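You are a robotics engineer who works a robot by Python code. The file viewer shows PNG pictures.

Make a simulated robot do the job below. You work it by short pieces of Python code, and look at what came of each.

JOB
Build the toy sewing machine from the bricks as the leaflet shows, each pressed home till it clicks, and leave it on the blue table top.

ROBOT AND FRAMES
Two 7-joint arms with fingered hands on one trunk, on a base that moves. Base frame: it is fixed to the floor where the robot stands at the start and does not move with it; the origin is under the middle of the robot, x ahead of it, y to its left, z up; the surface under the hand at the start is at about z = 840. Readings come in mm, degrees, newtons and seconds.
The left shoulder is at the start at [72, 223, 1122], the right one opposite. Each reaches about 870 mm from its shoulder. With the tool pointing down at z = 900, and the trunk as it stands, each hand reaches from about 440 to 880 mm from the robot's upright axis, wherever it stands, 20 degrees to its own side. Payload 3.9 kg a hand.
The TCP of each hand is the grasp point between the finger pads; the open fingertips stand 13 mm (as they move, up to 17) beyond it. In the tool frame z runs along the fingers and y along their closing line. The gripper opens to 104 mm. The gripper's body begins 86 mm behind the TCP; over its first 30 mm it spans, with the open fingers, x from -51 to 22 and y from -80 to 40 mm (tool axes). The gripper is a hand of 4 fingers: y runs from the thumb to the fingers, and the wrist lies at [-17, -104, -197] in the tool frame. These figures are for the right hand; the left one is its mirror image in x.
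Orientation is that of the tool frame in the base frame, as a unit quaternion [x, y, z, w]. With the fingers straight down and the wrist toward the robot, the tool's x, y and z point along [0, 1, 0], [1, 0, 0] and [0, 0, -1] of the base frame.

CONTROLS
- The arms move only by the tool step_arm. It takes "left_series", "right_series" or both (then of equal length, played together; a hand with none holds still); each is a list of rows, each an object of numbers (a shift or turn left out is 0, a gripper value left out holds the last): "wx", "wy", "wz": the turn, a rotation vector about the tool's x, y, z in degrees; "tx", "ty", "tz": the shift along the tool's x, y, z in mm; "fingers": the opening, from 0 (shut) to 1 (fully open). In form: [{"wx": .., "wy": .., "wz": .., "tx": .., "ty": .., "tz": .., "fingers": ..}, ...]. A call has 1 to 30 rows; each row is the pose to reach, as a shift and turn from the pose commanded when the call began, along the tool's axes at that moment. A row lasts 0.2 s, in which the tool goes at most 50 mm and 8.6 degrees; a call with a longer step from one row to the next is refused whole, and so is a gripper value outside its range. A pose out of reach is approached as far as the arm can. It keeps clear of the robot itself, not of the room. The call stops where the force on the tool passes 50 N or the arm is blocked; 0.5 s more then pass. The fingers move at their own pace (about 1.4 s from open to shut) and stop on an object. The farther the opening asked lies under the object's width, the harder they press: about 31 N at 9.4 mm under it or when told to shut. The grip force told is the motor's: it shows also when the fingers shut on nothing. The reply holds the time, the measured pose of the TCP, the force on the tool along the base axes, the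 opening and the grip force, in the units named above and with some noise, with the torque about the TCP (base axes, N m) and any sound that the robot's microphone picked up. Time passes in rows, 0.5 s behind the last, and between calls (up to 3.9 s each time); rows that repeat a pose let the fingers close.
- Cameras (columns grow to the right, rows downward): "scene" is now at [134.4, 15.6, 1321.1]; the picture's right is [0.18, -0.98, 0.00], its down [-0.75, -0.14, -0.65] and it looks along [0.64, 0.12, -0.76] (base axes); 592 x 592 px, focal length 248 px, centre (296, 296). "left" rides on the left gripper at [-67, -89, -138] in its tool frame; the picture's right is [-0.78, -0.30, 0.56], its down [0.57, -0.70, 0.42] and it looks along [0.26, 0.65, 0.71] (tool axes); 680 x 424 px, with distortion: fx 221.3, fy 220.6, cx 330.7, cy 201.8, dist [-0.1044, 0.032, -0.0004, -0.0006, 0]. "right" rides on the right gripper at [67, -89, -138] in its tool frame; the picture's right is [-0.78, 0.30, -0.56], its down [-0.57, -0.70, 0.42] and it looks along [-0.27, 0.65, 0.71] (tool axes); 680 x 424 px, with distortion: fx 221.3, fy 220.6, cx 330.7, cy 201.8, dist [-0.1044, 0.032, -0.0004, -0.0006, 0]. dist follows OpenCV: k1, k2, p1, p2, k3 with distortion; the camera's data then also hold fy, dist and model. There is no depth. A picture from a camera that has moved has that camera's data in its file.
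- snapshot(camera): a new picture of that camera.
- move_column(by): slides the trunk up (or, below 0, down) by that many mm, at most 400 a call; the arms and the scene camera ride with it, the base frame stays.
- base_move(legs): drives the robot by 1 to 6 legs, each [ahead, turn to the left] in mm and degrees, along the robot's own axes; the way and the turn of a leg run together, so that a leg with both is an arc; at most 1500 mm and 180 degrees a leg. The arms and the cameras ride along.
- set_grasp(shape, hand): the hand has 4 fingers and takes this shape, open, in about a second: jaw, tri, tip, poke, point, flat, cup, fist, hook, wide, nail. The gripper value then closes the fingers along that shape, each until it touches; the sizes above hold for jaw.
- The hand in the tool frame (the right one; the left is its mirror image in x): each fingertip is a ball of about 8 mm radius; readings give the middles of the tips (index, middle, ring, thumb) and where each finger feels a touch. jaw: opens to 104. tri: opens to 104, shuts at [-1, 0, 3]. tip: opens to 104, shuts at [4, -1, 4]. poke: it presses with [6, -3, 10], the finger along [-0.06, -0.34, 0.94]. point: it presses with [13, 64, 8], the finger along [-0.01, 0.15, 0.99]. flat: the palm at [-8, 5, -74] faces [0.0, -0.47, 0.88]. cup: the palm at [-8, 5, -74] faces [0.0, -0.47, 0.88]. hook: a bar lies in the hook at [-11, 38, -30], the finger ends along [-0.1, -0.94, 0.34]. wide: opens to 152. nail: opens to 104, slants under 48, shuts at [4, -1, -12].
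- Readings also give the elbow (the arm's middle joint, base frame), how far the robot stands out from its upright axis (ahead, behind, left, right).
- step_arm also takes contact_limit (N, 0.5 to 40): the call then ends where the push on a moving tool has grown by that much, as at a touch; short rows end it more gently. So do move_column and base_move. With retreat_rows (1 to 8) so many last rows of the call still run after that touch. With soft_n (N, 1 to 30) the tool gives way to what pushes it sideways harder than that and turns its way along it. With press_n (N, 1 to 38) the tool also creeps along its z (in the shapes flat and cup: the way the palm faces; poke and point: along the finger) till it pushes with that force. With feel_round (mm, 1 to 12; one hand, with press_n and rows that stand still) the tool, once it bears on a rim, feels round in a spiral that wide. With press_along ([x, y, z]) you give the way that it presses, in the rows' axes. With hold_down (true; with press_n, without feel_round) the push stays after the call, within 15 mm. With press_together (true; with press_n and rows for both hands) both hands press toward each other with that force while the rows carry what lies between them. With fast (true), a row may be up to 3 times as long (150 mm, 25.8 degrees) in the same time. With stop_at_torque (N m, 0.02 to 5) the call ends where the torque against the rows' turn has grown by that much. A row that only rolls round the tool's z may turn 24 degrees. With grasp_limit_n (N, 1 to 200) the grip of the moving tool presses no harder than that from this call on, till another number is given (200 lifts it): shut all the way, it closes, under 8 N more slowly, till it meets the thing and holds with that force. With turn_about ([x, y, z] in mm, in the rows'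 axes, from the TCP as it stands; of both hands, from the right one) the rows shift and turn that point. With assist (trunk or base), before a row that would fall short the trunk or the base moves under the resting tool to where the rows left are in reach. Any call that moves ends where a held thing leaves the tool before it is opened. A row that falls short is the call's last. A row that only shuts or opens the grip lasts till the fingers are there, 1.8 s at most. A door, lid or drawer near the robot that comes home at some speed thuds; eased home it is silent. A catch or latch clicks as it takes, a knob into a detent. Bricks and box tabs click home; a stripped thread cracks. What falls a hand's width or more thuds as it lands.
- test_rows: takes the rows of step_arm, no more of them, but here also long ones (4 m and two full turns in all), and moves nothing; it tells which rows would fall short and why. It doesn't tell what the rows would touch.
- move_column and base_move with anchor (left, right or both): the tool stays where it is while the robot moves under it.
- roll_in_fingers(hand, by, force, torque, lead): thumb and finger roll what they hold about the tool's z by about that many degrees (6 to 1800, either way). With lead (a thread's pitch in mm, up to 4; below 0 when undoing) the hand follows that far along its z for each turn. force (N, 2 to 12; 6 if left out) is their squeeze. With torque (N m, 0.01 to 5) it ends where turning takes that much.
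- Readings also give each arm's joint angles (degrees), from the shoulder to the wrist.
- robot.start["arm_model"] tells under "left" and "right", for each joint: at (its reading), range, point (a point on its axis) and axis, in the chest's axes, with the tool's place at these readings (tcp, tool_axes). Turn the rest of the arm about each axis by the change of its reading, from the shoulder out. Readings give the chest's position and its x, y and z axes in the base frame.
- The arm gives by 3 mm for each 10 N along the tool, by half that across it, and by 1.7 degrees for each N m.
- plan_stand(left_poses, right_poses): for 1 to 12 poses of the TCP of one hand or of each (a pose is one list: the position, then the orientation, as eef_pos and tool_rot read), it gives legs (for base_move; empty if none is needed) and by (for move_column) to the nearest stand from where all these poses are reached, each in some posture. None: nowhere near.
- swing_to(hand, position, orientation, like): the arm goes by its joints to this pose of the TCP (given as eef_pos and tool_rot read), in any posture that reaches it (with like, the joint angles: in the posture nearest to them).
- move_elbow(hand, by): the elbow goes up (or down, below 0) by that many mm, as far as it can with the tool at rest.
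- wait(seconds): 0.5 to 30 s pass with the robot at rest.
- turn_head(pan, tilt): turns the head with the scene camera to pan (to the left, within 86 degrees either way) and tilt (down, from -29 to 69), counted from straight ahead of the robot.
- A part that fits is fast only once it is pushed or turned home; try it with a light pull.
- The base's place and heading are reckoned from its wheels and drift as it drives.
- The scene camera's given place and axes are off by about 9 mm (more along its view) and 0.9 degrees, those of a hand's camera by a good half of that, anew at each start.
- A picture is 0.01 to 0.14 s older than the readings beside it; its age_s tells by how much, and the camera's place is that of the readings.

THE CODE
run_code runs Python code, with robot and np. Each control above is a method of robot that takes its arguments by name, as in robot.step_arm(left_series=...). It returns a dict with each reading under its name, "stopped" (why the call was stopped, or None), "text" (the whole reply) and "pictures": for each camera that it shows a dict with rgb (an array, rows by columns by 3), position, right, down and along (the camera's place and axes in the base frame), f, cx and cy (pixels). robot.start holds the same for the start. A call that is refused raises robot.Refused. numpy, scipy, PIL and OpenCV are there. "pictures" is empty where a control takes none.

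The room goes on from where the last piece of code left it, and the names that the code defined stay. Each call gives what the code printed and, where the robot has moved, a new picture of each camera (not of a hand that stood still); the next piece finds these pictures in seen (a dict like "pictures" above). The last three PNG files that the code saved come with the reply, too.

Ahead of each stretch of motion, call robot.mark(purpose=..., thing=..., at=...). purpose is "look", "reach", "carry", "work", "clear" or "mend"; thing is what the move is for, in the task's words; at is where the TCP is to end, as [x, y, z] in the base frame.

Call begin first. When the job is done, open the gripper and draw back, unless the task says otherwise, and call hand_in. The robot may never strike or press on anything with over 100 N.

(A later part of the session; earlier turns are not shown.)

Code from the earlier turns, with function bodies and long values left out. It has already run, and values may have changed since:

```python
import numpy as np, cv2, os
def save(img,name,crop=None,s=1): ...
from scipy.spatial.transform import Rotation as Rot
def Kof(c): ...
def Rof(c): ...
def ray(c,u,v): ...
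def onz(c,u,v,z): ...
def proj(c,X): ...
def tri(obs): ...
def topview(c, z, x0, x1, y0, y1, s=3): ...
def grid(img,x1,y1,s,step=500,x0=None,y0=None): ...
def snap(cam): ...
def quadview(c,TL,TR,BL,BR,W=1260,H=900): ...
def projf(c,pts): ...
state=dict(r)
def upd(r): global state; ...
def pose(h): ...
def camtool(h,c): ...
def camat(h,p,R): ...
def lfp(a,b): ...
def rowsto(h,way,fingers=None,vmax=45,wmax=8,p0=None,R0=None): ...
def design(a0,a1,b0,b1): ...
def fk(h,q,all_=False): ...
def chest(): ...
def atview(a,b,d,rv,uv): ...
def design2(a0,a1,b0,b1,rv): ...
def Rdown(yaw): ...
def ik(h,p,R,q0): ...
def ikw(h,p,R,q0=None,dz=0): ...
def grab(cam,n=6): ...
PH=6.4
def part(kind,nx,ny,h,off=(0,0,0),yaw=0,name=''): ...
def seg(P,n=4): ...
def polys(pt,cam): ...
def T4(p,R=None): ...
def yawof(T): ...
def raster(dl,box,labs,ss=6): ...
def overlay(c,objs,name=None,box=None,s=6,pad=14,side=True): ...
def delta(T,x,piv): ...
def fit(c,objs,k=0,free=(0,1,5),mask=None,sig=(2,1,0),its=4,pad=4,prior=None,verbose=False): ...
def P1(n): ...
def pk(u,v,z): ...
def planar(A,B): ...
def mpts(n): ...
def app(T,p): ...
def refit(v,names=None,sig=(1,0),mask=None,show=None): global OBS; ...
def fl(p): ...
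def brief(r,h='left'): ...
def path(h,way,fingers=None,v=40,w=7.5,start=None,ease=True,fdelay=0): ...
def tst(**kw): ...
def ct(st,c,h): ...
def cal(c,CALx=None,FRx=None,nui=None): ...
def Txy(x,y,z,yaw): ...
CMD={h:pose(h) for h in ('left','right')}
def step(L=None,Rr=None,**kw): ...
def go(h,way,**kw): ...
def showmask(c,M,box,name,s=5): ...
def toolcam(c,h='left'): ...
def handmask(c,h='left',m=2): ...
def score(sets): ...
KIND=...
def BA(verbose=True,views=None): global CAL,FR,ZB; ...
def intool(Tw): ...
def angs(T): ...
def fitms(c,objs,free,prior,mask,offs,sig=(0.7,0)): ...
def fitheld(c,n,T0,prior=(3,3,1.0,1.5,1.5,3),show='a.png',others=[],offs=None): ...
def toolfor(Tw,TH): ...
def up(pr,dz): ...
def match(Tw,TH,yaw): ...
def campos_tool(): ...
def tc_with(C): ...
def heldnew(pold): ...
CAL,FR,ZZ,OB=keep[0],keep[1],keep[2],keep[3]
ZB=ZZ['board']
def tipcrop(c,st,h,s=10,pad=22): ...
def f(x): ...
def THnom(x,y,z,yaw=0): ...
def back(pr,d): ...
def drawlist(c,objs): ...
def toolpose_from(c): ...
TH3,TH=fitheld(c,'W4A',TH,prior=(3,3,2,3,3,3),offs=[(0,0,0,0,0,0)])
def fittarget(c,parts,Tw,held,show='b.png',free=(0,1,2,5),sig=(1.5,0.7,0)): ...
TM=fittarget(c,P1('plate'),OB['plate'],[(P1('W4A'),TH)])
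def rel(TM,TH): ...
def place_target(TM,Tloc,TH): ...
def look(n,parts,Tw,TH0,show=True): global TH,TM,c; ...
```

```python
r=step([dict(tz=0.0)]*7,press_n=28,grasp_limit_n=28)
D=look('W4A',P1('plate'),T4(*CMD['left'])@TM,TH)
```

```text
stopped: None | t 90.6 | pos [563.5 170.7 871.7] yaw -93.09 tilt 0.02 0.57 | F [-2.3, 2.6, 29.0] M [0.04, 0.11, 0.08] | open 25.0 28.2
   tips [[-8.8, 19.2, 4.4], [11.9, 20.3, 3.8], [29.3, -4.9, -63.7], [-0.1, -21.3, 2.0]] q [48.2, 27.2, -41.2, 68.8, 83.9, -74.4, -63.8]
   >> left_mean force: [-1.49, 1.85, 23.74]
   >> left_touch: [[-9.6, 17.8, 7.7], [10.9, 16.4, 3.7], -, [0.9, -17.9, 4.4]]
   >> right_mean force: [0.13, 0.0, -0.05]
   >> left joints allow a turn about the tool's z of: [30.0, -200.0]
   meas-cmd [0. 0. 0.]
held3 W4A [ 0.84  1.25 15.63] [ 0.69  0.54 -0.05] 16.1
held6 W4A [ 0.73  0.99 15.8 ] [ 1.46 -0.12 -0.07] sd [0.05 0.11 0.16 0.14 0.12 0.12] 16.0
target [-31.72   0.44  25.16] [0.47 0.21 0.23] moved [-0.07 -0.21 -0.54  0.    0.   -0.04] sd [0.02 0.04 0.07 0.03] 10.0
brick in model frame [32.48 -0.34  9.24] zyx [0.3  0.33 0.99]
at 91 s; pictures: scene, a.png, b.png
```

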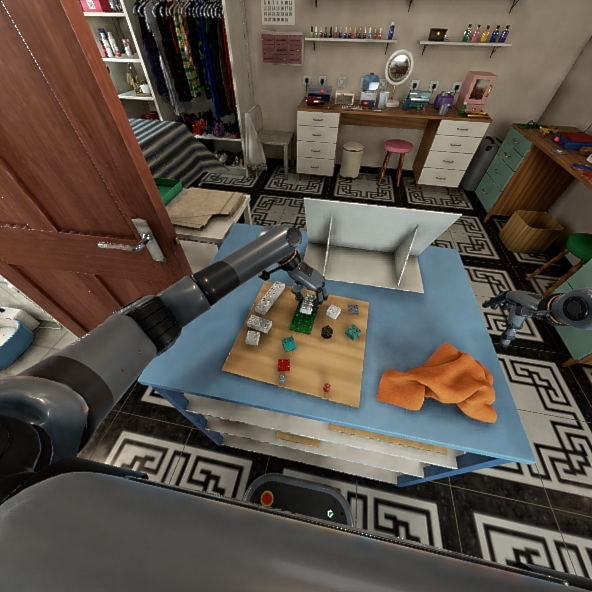

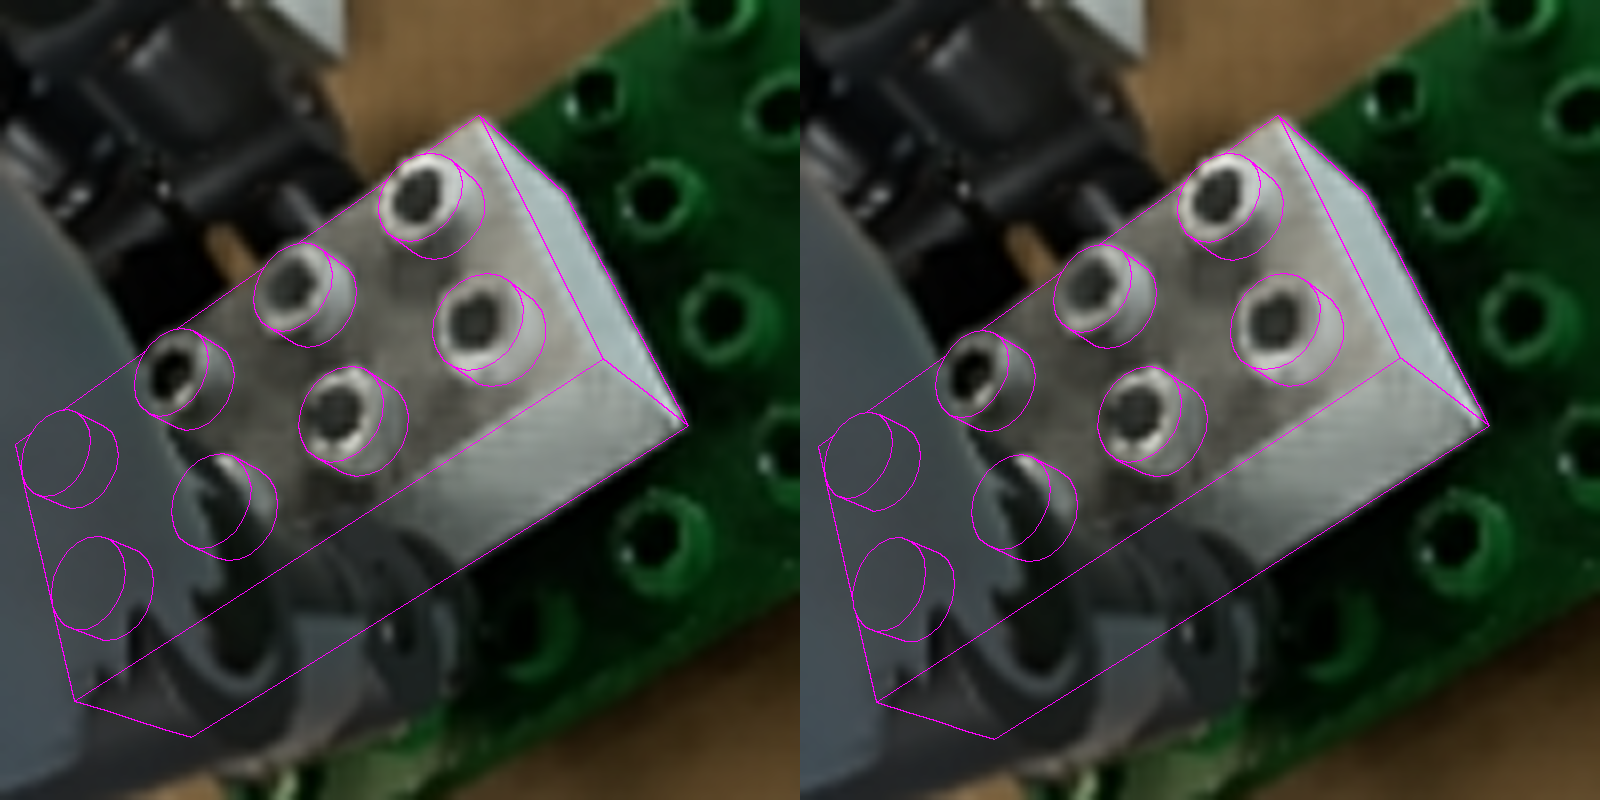

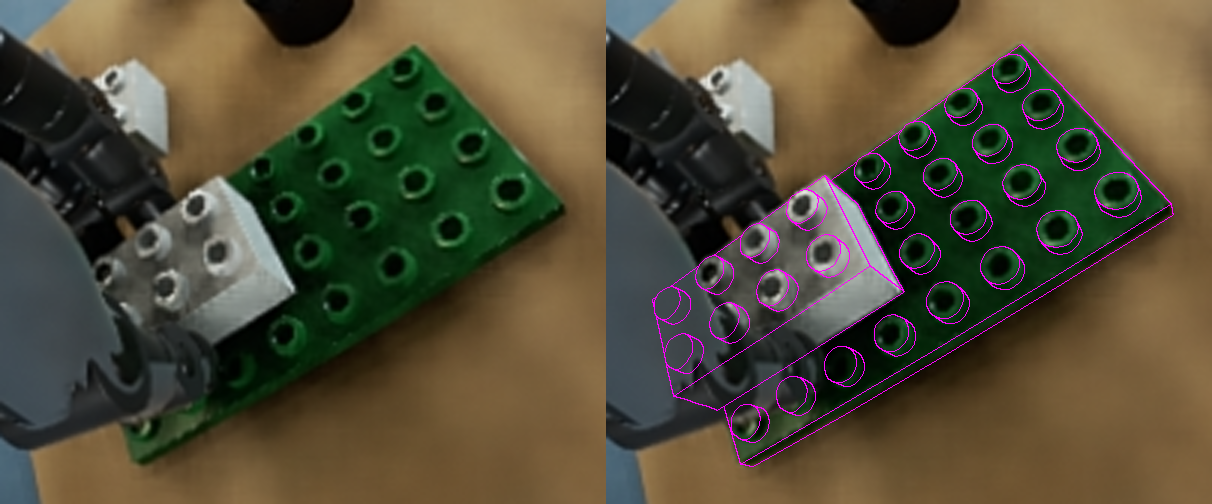

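```python
robot.mark(purpose="work",thing="press the first white 2x4 home from the top",at=[563,171,891])
rows=[dict(tz=-9.0),dict(tz=-10.0,fingers=42/104),dict(tz=-12.0,fingers=42/104),dict(tz=-26.0,fingers=42/104),dict(tz=-38.0,fingers=42/104),dict(tz=-39.0,fingers=0.02),dict(tz=-39.0,fingers=0.02)]
r=step(rows)
CMD['left']=pose('left')
c=grab('left');c['mask']=handmask(c);tc=toolcam(c)
MODEL=[part(*KIND['plate'],name='plate')]
TM=fittarget(c,MODEL,OB['plate'],[(P1('W4A'),intool(OB['plate']@Txy(32,0,PH+3,0)))])
T,info=fit(tc,[(P1('W4A'),TM@Txy(32,0,PH+3,0)),(MODEL,TM)],free=range(6),mask=c['mask'],sig=(0.7,0),prior=(1,1,2,2,2,1),its=8);rel(TM,T)
overlay(tc,[(MODEL,TM),(P1('W4A'),T)],'a.png');
```

```text
stopped: None | t 92.5 | pos [563.2 172.2 894.9] yaw -92.98 tilt -0.45 0.36 | F [-0.6, -0.1, -0.1] M [0.0, -0.02, 0.02] | open 22.7 0.0
   tips [[-7.7, 18.2, 4.2], [11.2, 16.4, 3.7], [30.1, -6.4, -53.7], [-0.4, -19.8, 2.9]] q [48.5, 29.0, -40.1, 72.9, 84.1, -76.7, -60.6]
   >> left joints allow a turn about the tool's z of: [40.0, -190.0]
   meas-cmd [ -0.3   1.1 -15.8]
target [-31.87   0.78  48.7 ] [0.36 0.44 0.27] moved [-3.33 -1.7  -1.08  0.    0.   -0.54] sd [0.02 0.05 0.09 0.03] 20.7
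brick in model frame [32.46 -0.31  9.8 ] zyx [-0.08 -0.17  1.34]
at 93 s; pictures: scene, right, left, b.png, a.png
```

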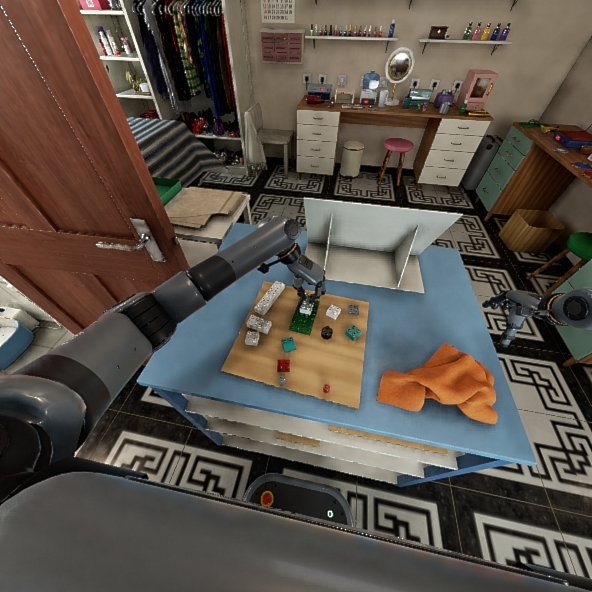

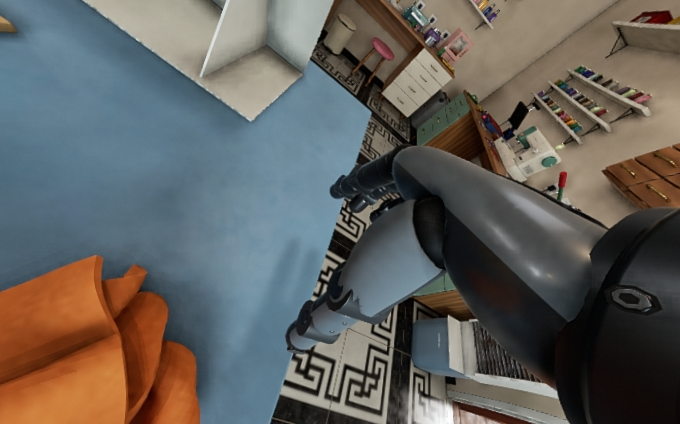

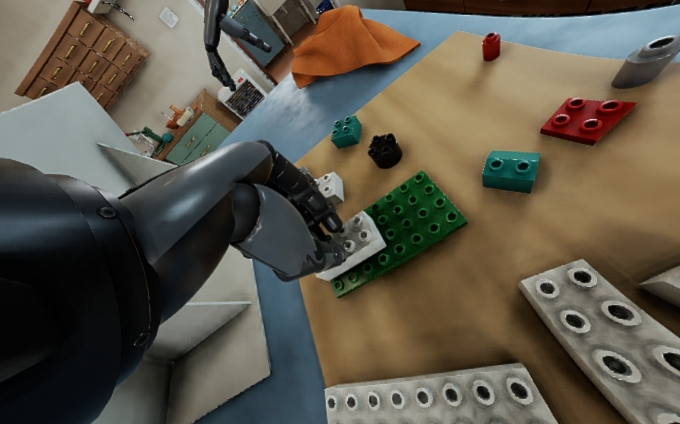

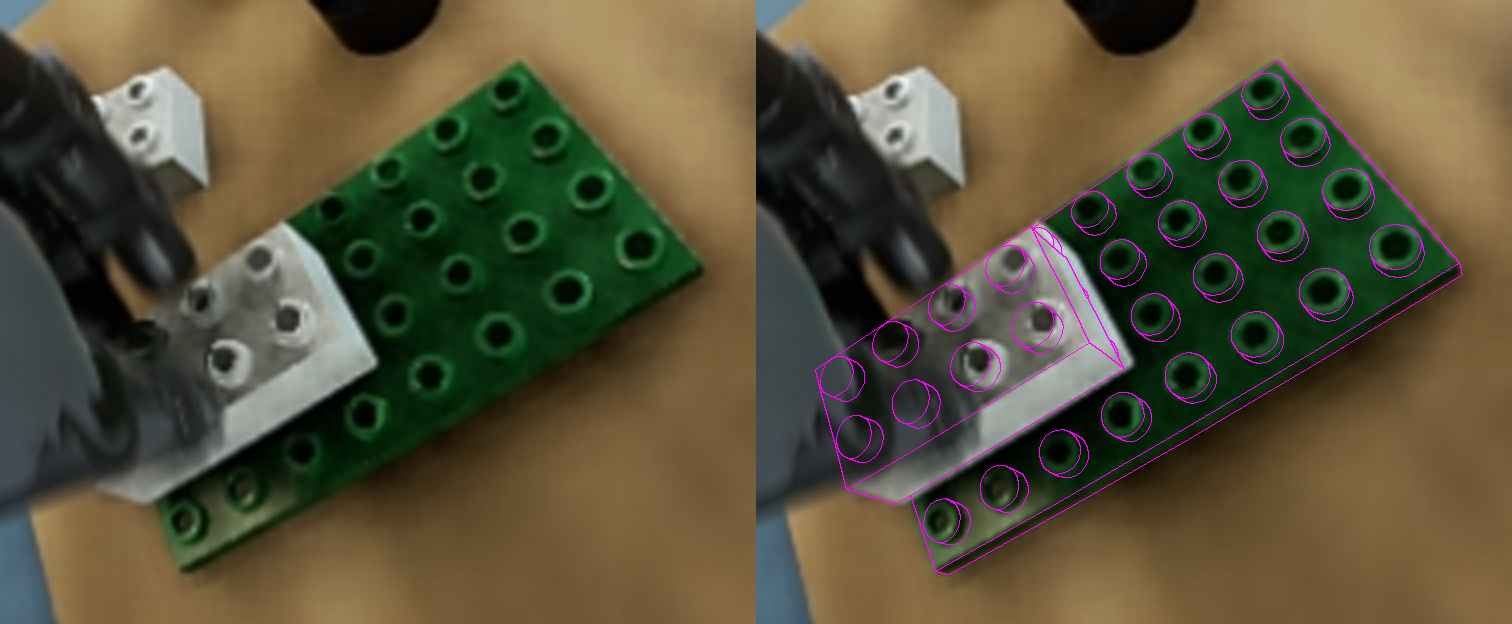

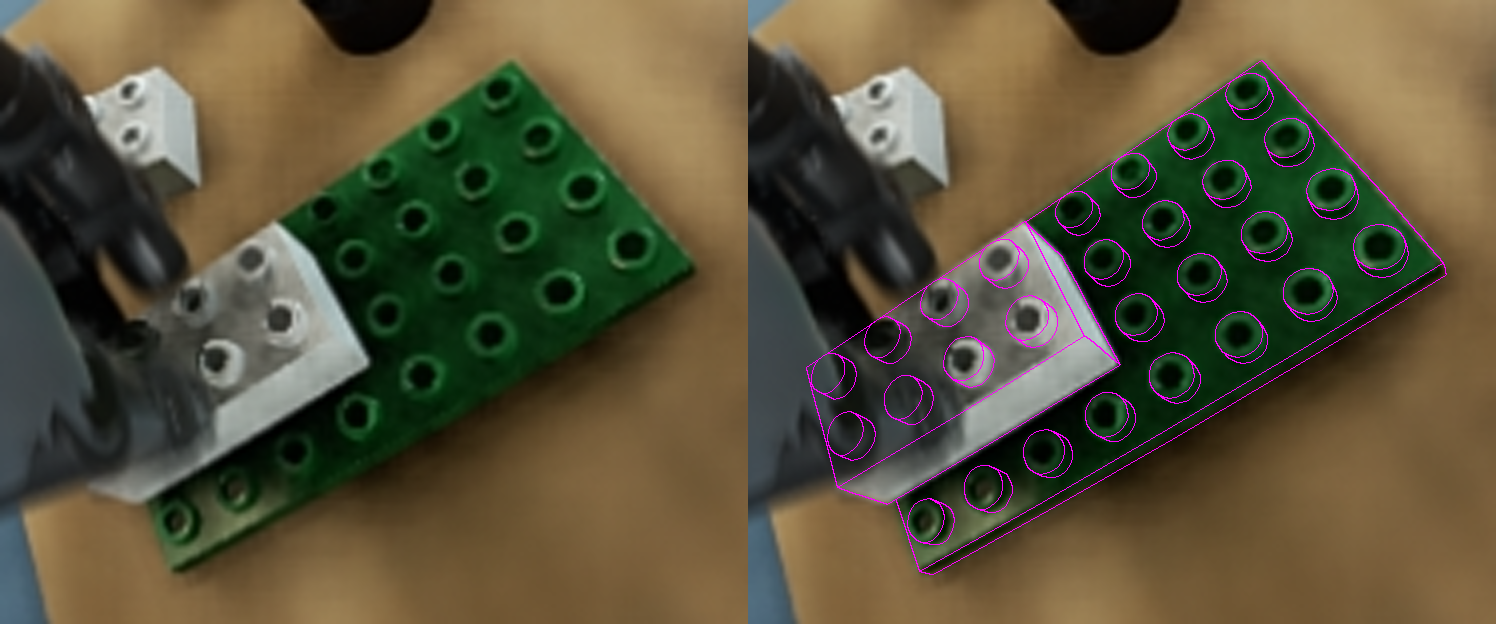

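```python
state['left_fingertips']=[[-8.5,10,4],[11,9.5,4],[30,-7,-53],[0,-9,3]]
c['mask']=handmask(c)
T,info=fitms(tc,[(P1('W4A'),TM@Txy(32,0,PH+3,0)),(MODEL,TM)],(0,1,2,3,4,5),(2,2,2,2,2,2),c['mask'],[(0,0,0,0,0,0),(-1,1,0,0,0,0),(0,1,-1,0,0,0)]);D=rel(TM,T);print(info)
overlay(tc,[(MODEL,TM),(P1('W4A'),T)],'a.png');
```

```text
brick in model frame [32.41 -0.16  9.97] zyx [-0.12 -0.06  1.51]
{'rms': 20.7660257087907, 'sd': array([0.1, 0.1, 0.2, 0.2, 0.1, 0.1]), 'moved': array([ 0.4,  0.4, -0.6,  1.5,  0.1,  0.1])}
at 93 s; pictures: a.png
```

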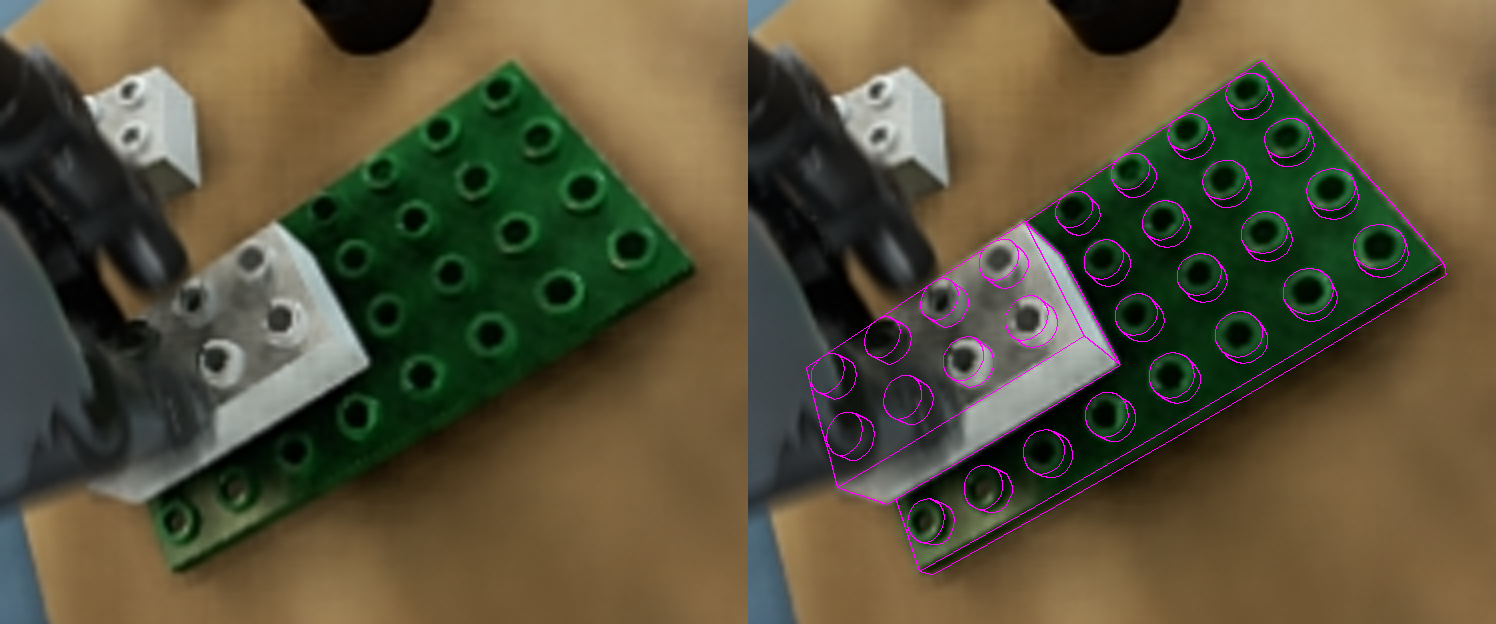

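```python
r=step([dict(tz=0.0)]*8,press_n=30)
def lookfree(n,parts,TMw,Tloc,show='a.png',prior=(1.5,1.5,2,2,2,2)):
    global c,TM
    c=grab('left');c['mask']=handmask(c);tc=toolcam(c)
    TM=fittarget(c,parts,TMw,[(P1(n),intool(TMw@Tloc))],show=None)
    T,info=fitms(tc,[(P1(n),TM@Tloc),(parts,TM)],(0,1,2,3,4,5),prior,c['mask'],[(0,0,0,0,0,0),(0,0,-2,0,0,0),(0,0,2,0,0,0)]);D=rel(TM,T)
    overlay(tc,[(parts,TM),(P1(n),T)],show);return D
TMw=T4(*CMD['left'])@TM;TMw=Txy(TMw[0,3],TMw[1,3],ZB,yawof(TMw))
D=lookfree('W4A',MODEL,TMw,Txy(32,0,PH+1.5,0))
```

```text
stopped: None | t 95.2 | pos [562.9 166.  888.7] yaw -93.44 tilt 0.03 1.14 | F [-0.6, -1.2, 30.5] M [-0.15, 0.13, -0.03] | open 2.9 0.0
   tips [[-7.7, 5.3, 3.3], [10.8, 8.2, 3.4], [30.1, -6.4, -53.7], [-0.1, -6.0, 1.5]] q [48.6, 27.7, -40.1, 71.0, 84.2, -75.9, -62.2]
   >> left_mean force: [-0.82, -2.61, 22.11]
   >> left_touch: [[-11.2, 4.9, 11.1], [9.3, 5.8, 12.4], -, [2.3, -5.4, 6.9]]
   >> right_mean force: [0.2, -0.01, 0.08]
   >> left joints allow a turn about the tool's z of: [40.0, -210.0]
   meas-cmd [0. 0. 0.]
target [-32.17  -5.28  44.27] [ 1.14 -0.04  0.05] moved [-0.3  -6.17  0.93  0.    0.   -0.21] sd [0.03 0.05 0.09 0.03] 24.7
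brick in model frame [32.37  0.33  9.09] zyx [ 0.07 -0.48  6.53]
at 95 s; pictures: scene, right, left, a.png
```

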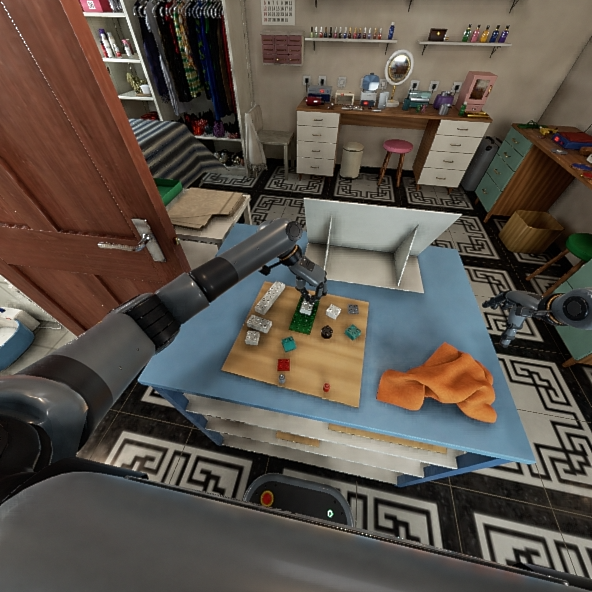

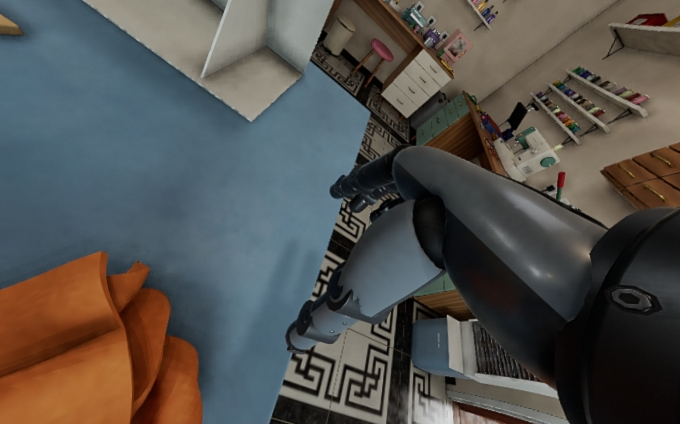

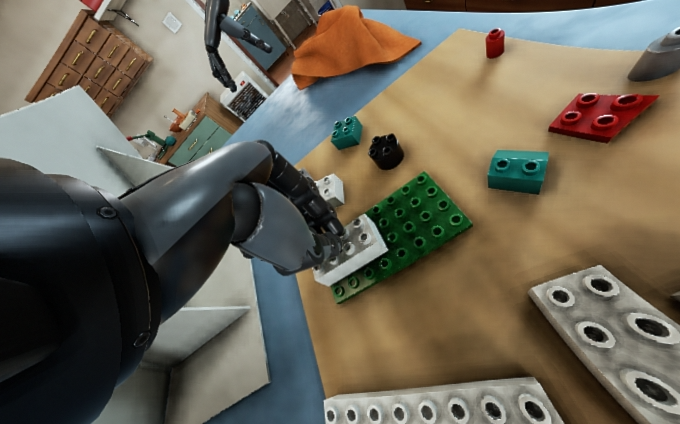

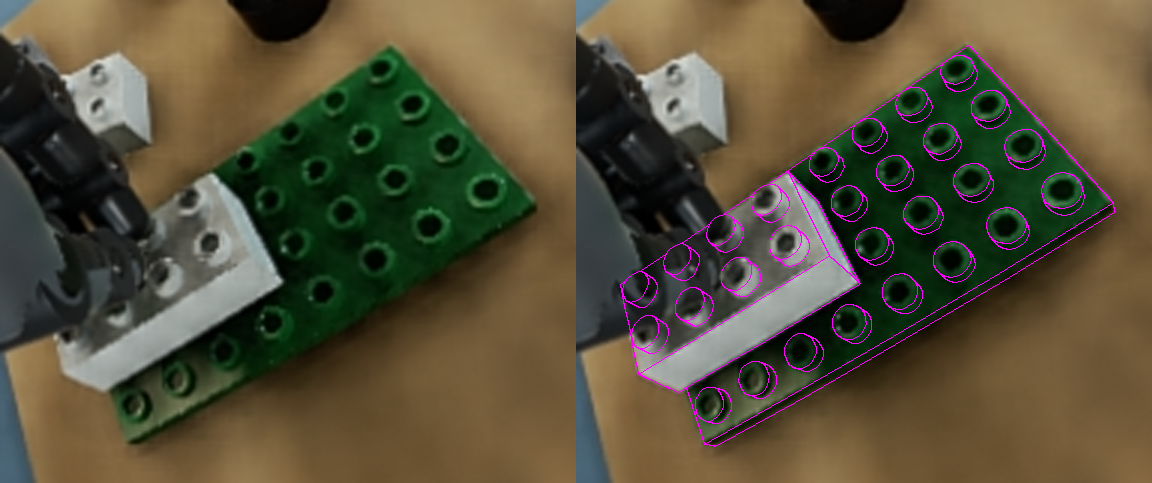

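```python
robot.mark(purpose="work",thing="press the first white 2x4 home from the top",at=[563,177,888])
r=step([dict(tz=-12.0),dict(tz=-23.0),dict(tz=-23.0,ty=-5.0)])
CMD['left']=pose('left')
D=lookfree('W4A',MODEL,TMw,D)
```

```text
stopped: None | t 96.3 | pos [563.3 175.9 893.4] yaw -92.75 tilt -0.22 0.35 | F [0.6, 0.9, -0.4] M [-0.02, 0.01, -0.01] | open 0.8 0.0
   tips [[-8.7, 9.9, 4.5], [10.0, 11.2, 5.3], [30.1, -6.4, -53.7], [0.3, -11.9, 4.5]] q [48.0, 29.4, -39.6, 73.3, 83.9, -76.8, -60.8]
   >> left joints allow a turn about the tool's z of: [40.0, -190.0]
   meas-cmd [  0.1   4.5 -18.2]
target [-31.7    4.65  48.49] [0.35 0.22 0.48] moved [-0.1  -6.34  0.26  0.    0.   -0.47] sd [0.03 0.05 0.09 0.03] 25.5
brick in model frame [32.38 -0.19  8.31] zyx [-0.   -0.41  6.43]
at 96 s; pictures: scene, right, left, a.png
```

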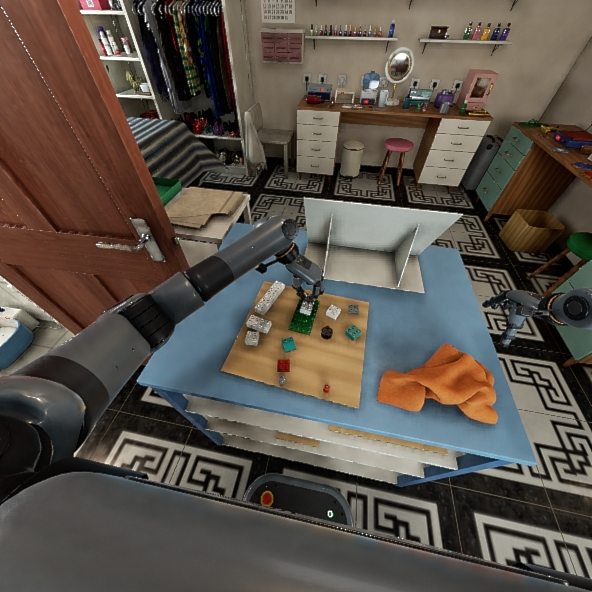

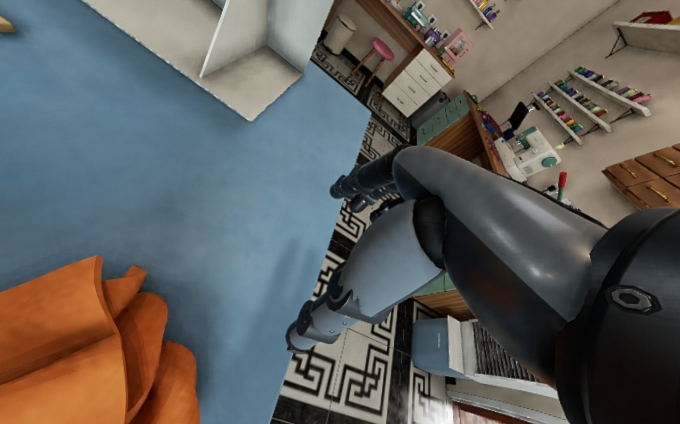

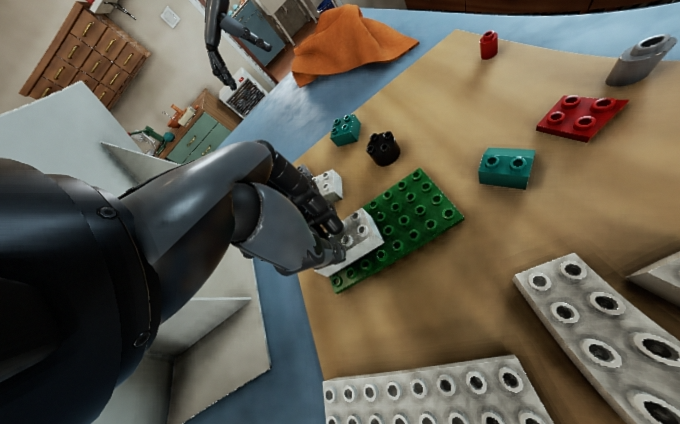

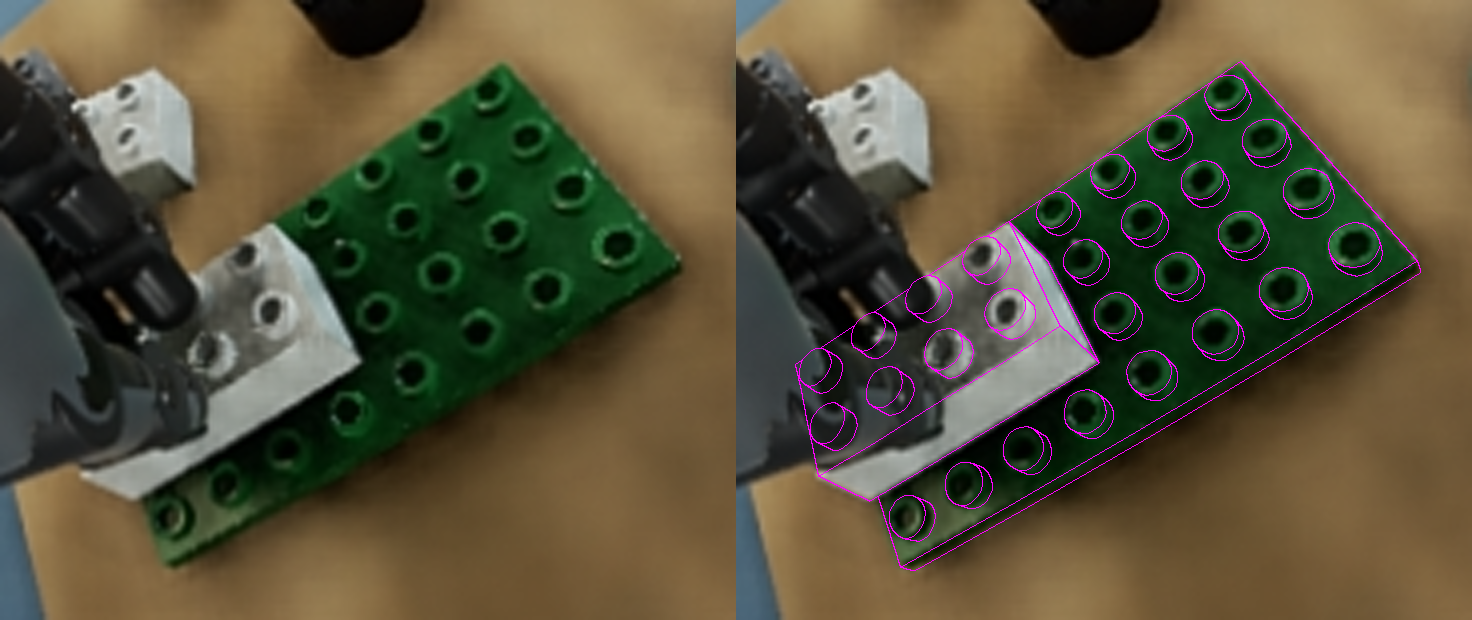

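```python
r=step([dict(ty=-9.0,tx=-0.3)])
r=step([dict(tz=0.0)]*7,press_n=26)
D=lookfree('W4A',MODEL,TMw,Txy(32,0,PH+1,0),prior=(1.5,1.5,2,4,4,2))
```

```text
stopped: None | t 97.0 | pos [562.8 185.9 893.3] yaw -92.75 tilt -0.22 0.35 | F [-0.1, 1.2, -1.0] M [-0.05, -0.02, 0.0] | open 2.1 0.1
   tips [[-7.1, 9.3, 3.8], [11.2, 9.1, 4.0], [30.1, -6.4, -53.7], [0.1, -10.2, 3.0]] q [47.6, 30.2, -39.1, 73.6, 84.3, -77.3, -61.5]
   >> left joints allow a turn about the tool's z of: [40.0, -190.0]
   meas-cmd [-0.6  1.  -0. ]
stopped: None | t 98.9 | pos [563.  183.7 889.2] yaw -92.87 tilt 0.14 0.91 | F [-2.2, 2.6, 28.0] M [-0.13, 0.24, -0.04] | open 2.1 0.1
   tips [[-6.7, 4.5, 3.1], [12.5, 9.0, 3.0], [30.1, -6.4, -53.7], [0.1, -10.2, 3.0]] q [47.7, 29.2, -39.1, 71.5, 84.4, -76.6, -63.0]
   >> left_mean force: [-1.47, 0.21, 18.64]
   >> left_touch: [[-11.3, 5.3, 11.8], [9.3, 5.0, 12.0], -, -]
   >> right_mean force: [-0.07, -0.01, -0.13]
   >> left joints allow a turn about the tool's z of: [40.0, -210.0]
   >> heard: click
   meas-cmd [0. 0. 0.]
target [-31.38  12.02  44.  ] [ 0.91 -0.15  0.58] moved [-0.2  -6.39 -0.07  0.    0.   -0.25] sd [0.02 0.06 0.09 0.03] 20.3
brick in model frame [32.48 -0.25  6.62] zyx [-0.05 -0.82  0.55]
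at 99 s; pictures: scene, right, left, a.png
```

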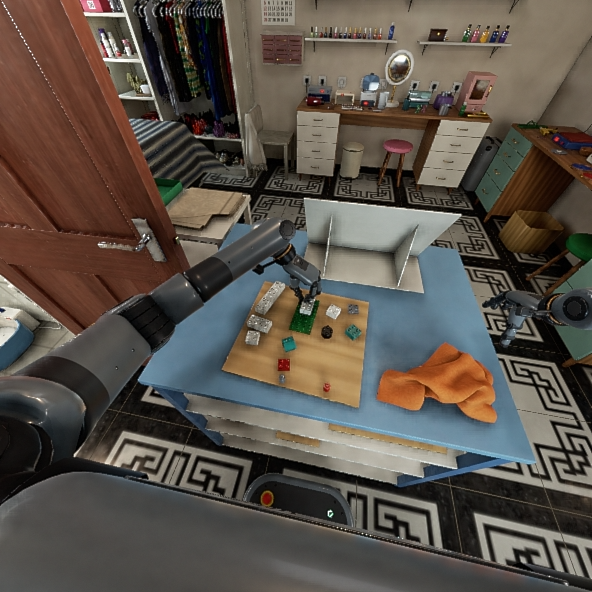

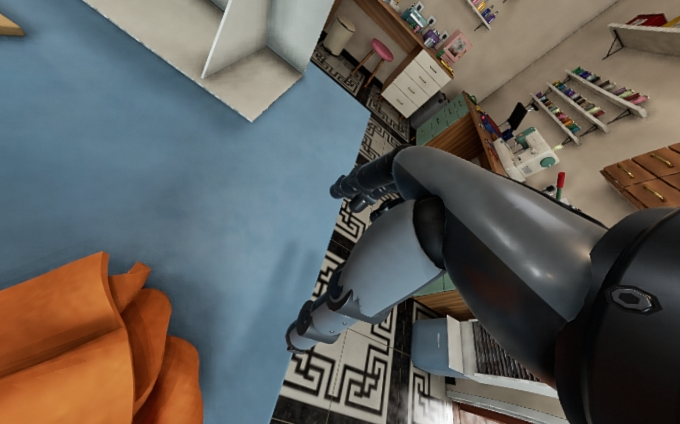

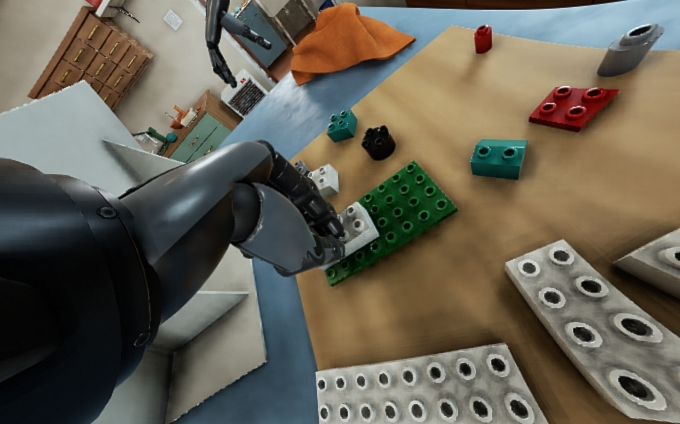

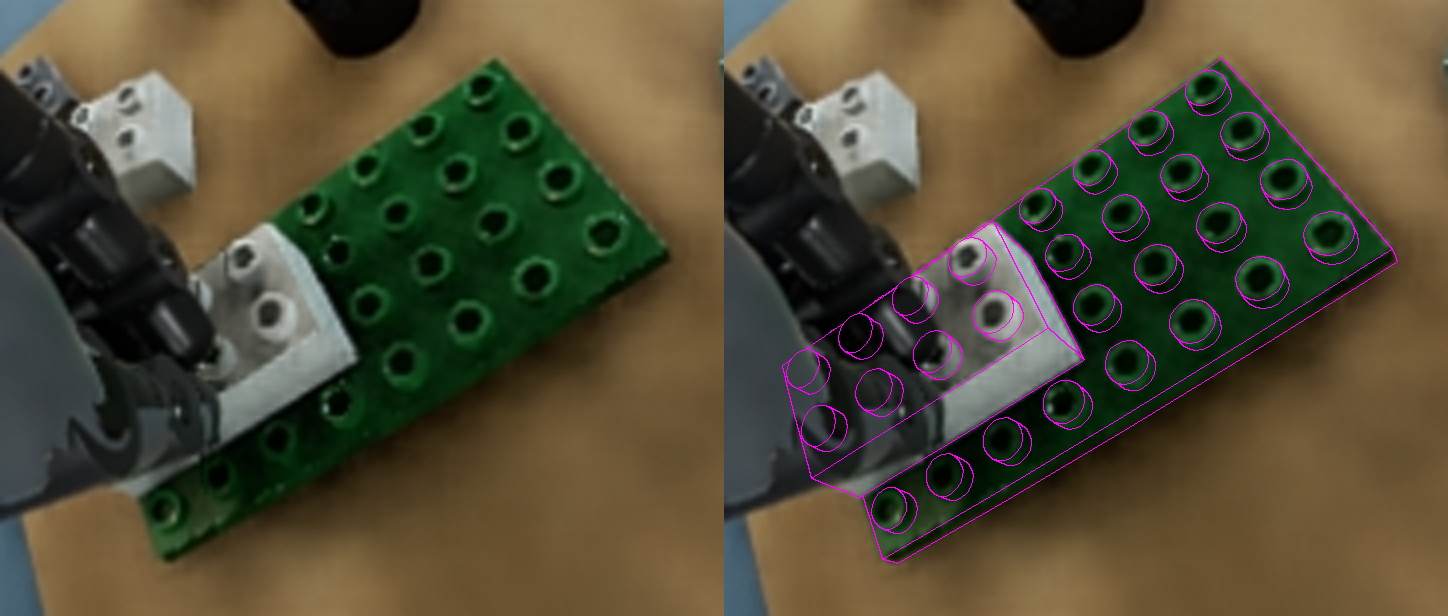

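```python
def step(L=None,Rr=None,quiet=False,**kw):
    if L and Rr:
        n=max(len(L),len(Rr));L=L+[L[-1]]*(n-len(L));Rr=Rr+[Rr[-1]]*(n-len(Rr))
    a={}
    if L:a['left_series']=L
    if Rr:a['right_series']=Rr
    t=robot.test_rows(**a)['text']
    if not t.startswith('every'): print(t);raise RuntimeError('not in reach')
    r=upd(robot.step_arm(**a,**kw))
    for h,rows in (('left',L),('right',Rr)):
        if not rows:continue
        p,R=CMD[h];w=rows[-1];g=lambda k:w.get(k,0)
        p=p+R.apply([g('tx'),g('ty'),g('tz')]);R=R*Rot.from_rotvec(np.radians([g('wx'),g('wy'),g('wz')]))
        if r['stopped']: p,R=pose(h)
        elif 'press_n' in kw: p=np.array([p[0],p[1],pose(h)[0][2]-0.54*max(0,r[h+'_wrist_force'][2])])
        CMD[h]=(p,R);brief(r,h);print('   meas-cmd',pose(h)[0]-CMD[h][0])
    return r
def brief(r,h='left'):
    p,R=pose(h);M=R.as_matrix()
    print('stopped:',r['stopped'],'| t',r['t'],'| pos',p,'yaw %.2f tilt %.2f %.2f'%(np.degrees(np.arctan2(M[1,1],M[0,1])),np.degrees(M[2,0]),np.degrees(M[2,1])),'| F',r[h+'_wrist_force'],'M',r[h+'_moment'],'| open',r[h+'_opening'],r[h+'_gripper_force'])
    print('   tips',r[h+'_fingertips'])
    known=('t:','left_eef','left_tool','left_wrist','left_moment','left_opening','left_gripper','left_shape','left_fingertips','left_joint','left_elbow','right_eef','right_tool','right_wrist','right_moment','right_opening','right_gripper','right_shape','right_fingertips','right_joint','right_elbow','trunk','robot x','stands','chest','head pan','right_mean','left joints allow','right joints allow')
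    for l in r['text'].split('\n'):
        if not l.startswith(known):print('   >>',l)
CMD['left']=(np.array([563.,185.4,889.2-15]),Rdown(-92.75))
MW=T4(*pose('left'))@TM;MW=Txy(MW[0,3],MW[1,3],ZB,yawof(MW));print('model',MW[:3,3],yawof(MW))
MODEL=[part(*KIND['plate'],name='plate'),part(*KIND['W4A'],off=(32,0,PH),name='W4A')]
TH0=THnom(-11.4,0.8,16.3,0.3)
Tg=match(OB['W4B'],TH0,-9);g=toolfor(Tg,TH0);print(g[0])
robot.mark(purpose="reach",thing="second white 2x4 brick",at=fl(g[0]))
p0_,R0_=CMD['left']
r=step(go('left',[(p0_+[0,0,32],R0_),up(g,46),up(g,27)],fingers=38/104,fdelay=1,v=30))
def lookpick(n,Tw,others=[],show='a.png',free=None):
    global c
    c=grab('left');c['mask']=handmask(c);tc=toolcam(c);T0=np.linalg.inv(T4(0.5*(pose('left')[0]+toolpose_from(c)[0]),CMD['left'][1]))@Tw
    rnd=n in('gr','rr')
    L=[(P1(n),T0)]+[(P1(o),T0@np.linalg.inv(Tw)@OB[o]) for o in others]
    T,info=fitms(tc,L,free or ((0,1,2) if rnd else (0,1,2,5)),(4,4,1.0,1,1,3),c['mask'],[(0,0,0,0,0,0),(1.5,0,0,0,0,0),(-1.5,0,0,0,0,0),(0,1.5,0,0,0,0),(0,-1.5,0,0,0,0)],sig=(1,0))
    with np.printoptions(precision=2):print('pick',n,T[:3,3],angs(T),'vs',T0[:3,3],angs(T0),'sd',info['sd'],round(info['rms'],1))
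    overlay(tc,[(P1(n),T)],show,s=7,pad=22);return T
T=lookpick('W4B',Tg,['W2a','W8'])
```

```text
model [531.1 172.6 845.4] -3.4444695080401924
[467.3 304.6 861.7]
stopped: None | t 102.3 | pos [467.9 304.7 886.3] yaw -9.09 tilt -0.46 -0.69 | F [0.4, 0.9, -0.8] M [0.04, 0.02, -0.04] | open 37.4 0.0
   tips [[-8.8, 26.6, 3.7], [11.2, 26.7, 4.0], [30.1, -6.4, -53.7], [0.5, -27.1, 2.5]]
   meas-cmd [ 0.6  0.1 -2.4]
pick W4B [-9.04 -0.54 41.77] [0.   0.   0.27] vs [-11.5    0.36  41.01] [0.  0.  0.3] sd [0.05 0.08 0.14 0.1 ] 14.7
at 102 s; pictures: scene, right, left, a.png
```

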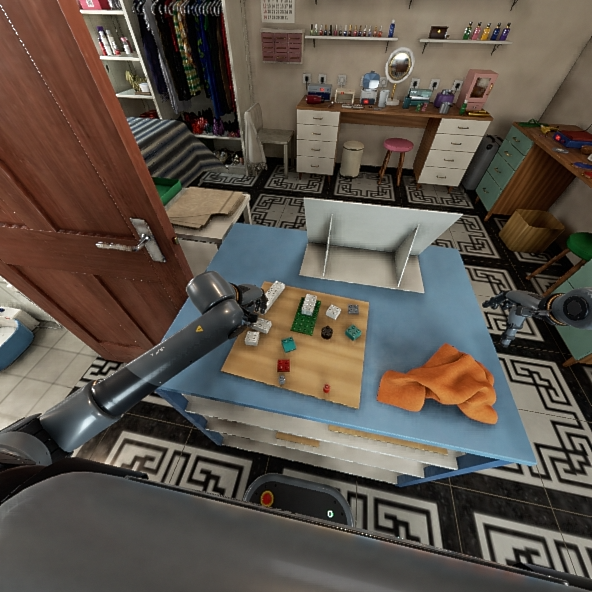

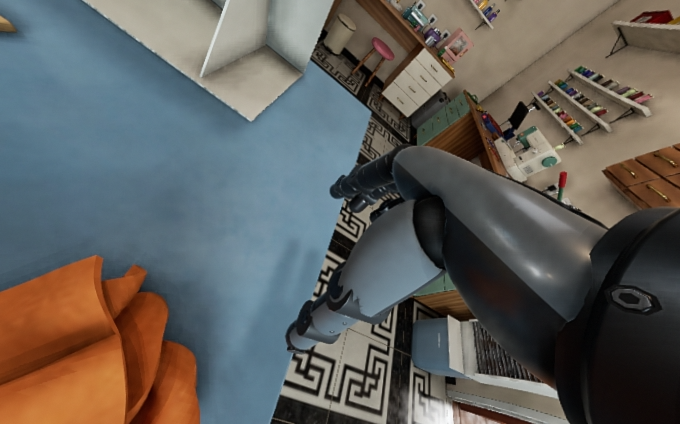

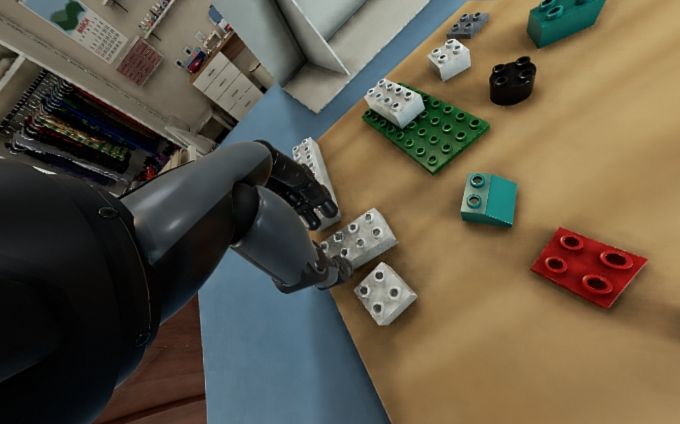

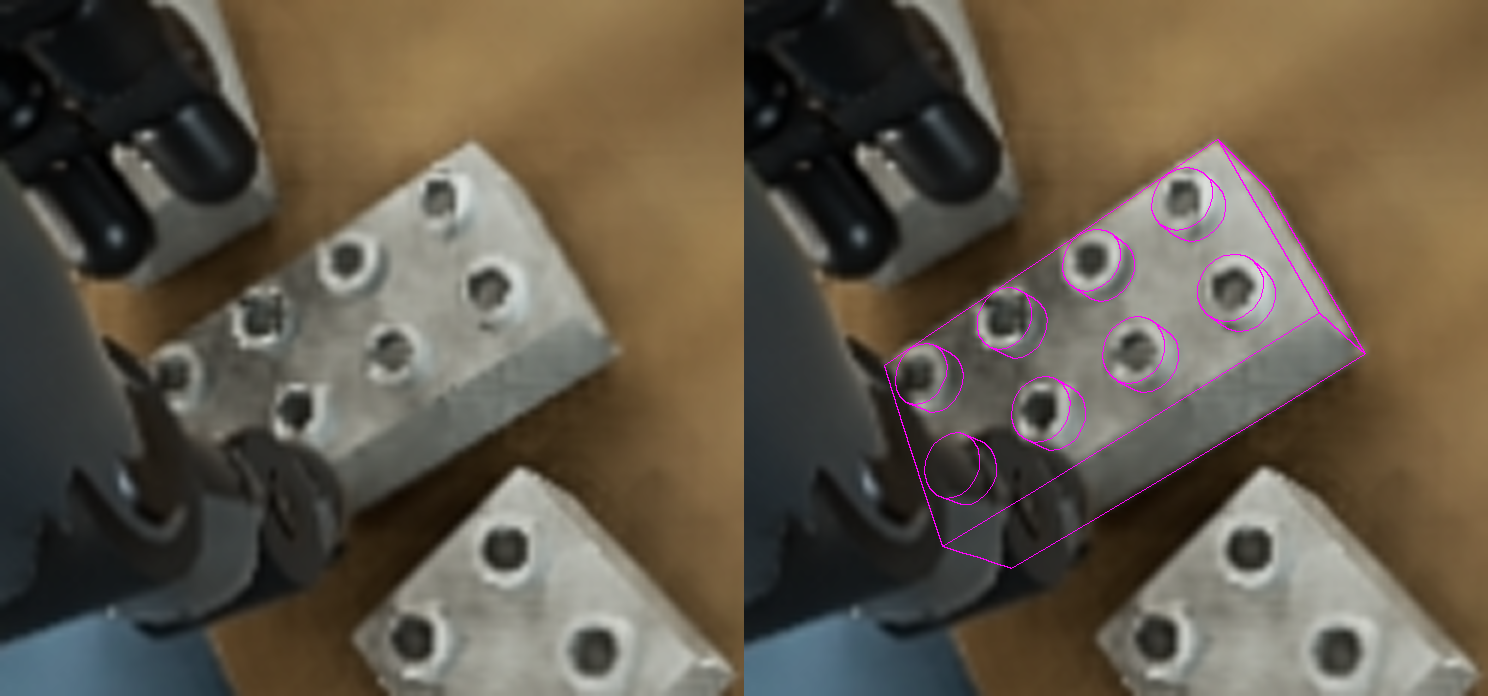

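```python
def sync(c):
    """free air: take the mean of the two readings as the present pose"""
    p2,R2=toolpose_from(c);p1,R1=pose('left')
    CMD['left']=(0.5*(p1+p2),Rot.concatenate([R1,R2]).mean())
def level(T):
    return Txy(*T[:3,3],yawof(T))
sync(c)
Tw=level(T4(*CMD['left'])@T)
TH0=THnom(-12,0.0,16.3,0.3);g=toolfor(Tw,TH0)
r=step(go('left',[up(g,18),g],fingers=35/104,v=5,ease=False),contact_limit=4)
if not r['stopped']:
    r=step([dict(fingers=0.0)],grasp_limit_n=20)
    c=grab('left');c['mask']=handmask(c)
    TH3,TH=fitheld(c,'W4B',THnom(-12,1,16.3,0.3),prior=(3,3,2,3,3,3))
```

```text
stopped: stopped in row 6 (left hand): the force on the tool changed by as much as was asked; the commanded pose now lies on the row's line, as far along as the tool got | t 104.0 | pos [467.6 307.  870.1] yaw -9.24 tilt -0.22 0.26 | F [-1.1, -0.9, 0.6] M [-0.01, -0.01, 0.01] | open 35.3 0.0
   tips [[-9.2, 25.1, 4.0], [10.6, 25.1, 3.6], [30.1, -6.4, -53.7], [-0.3, -26.0, 2.5]]
   >> stopped in row 6 (left hand): the force on the tool changed by as much as was asked; the commanded pose now lies on the row's line, as far along as the tool got
   meas-cmd [0. 0. 0.]
at 104 s; pictures: scene, left
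```

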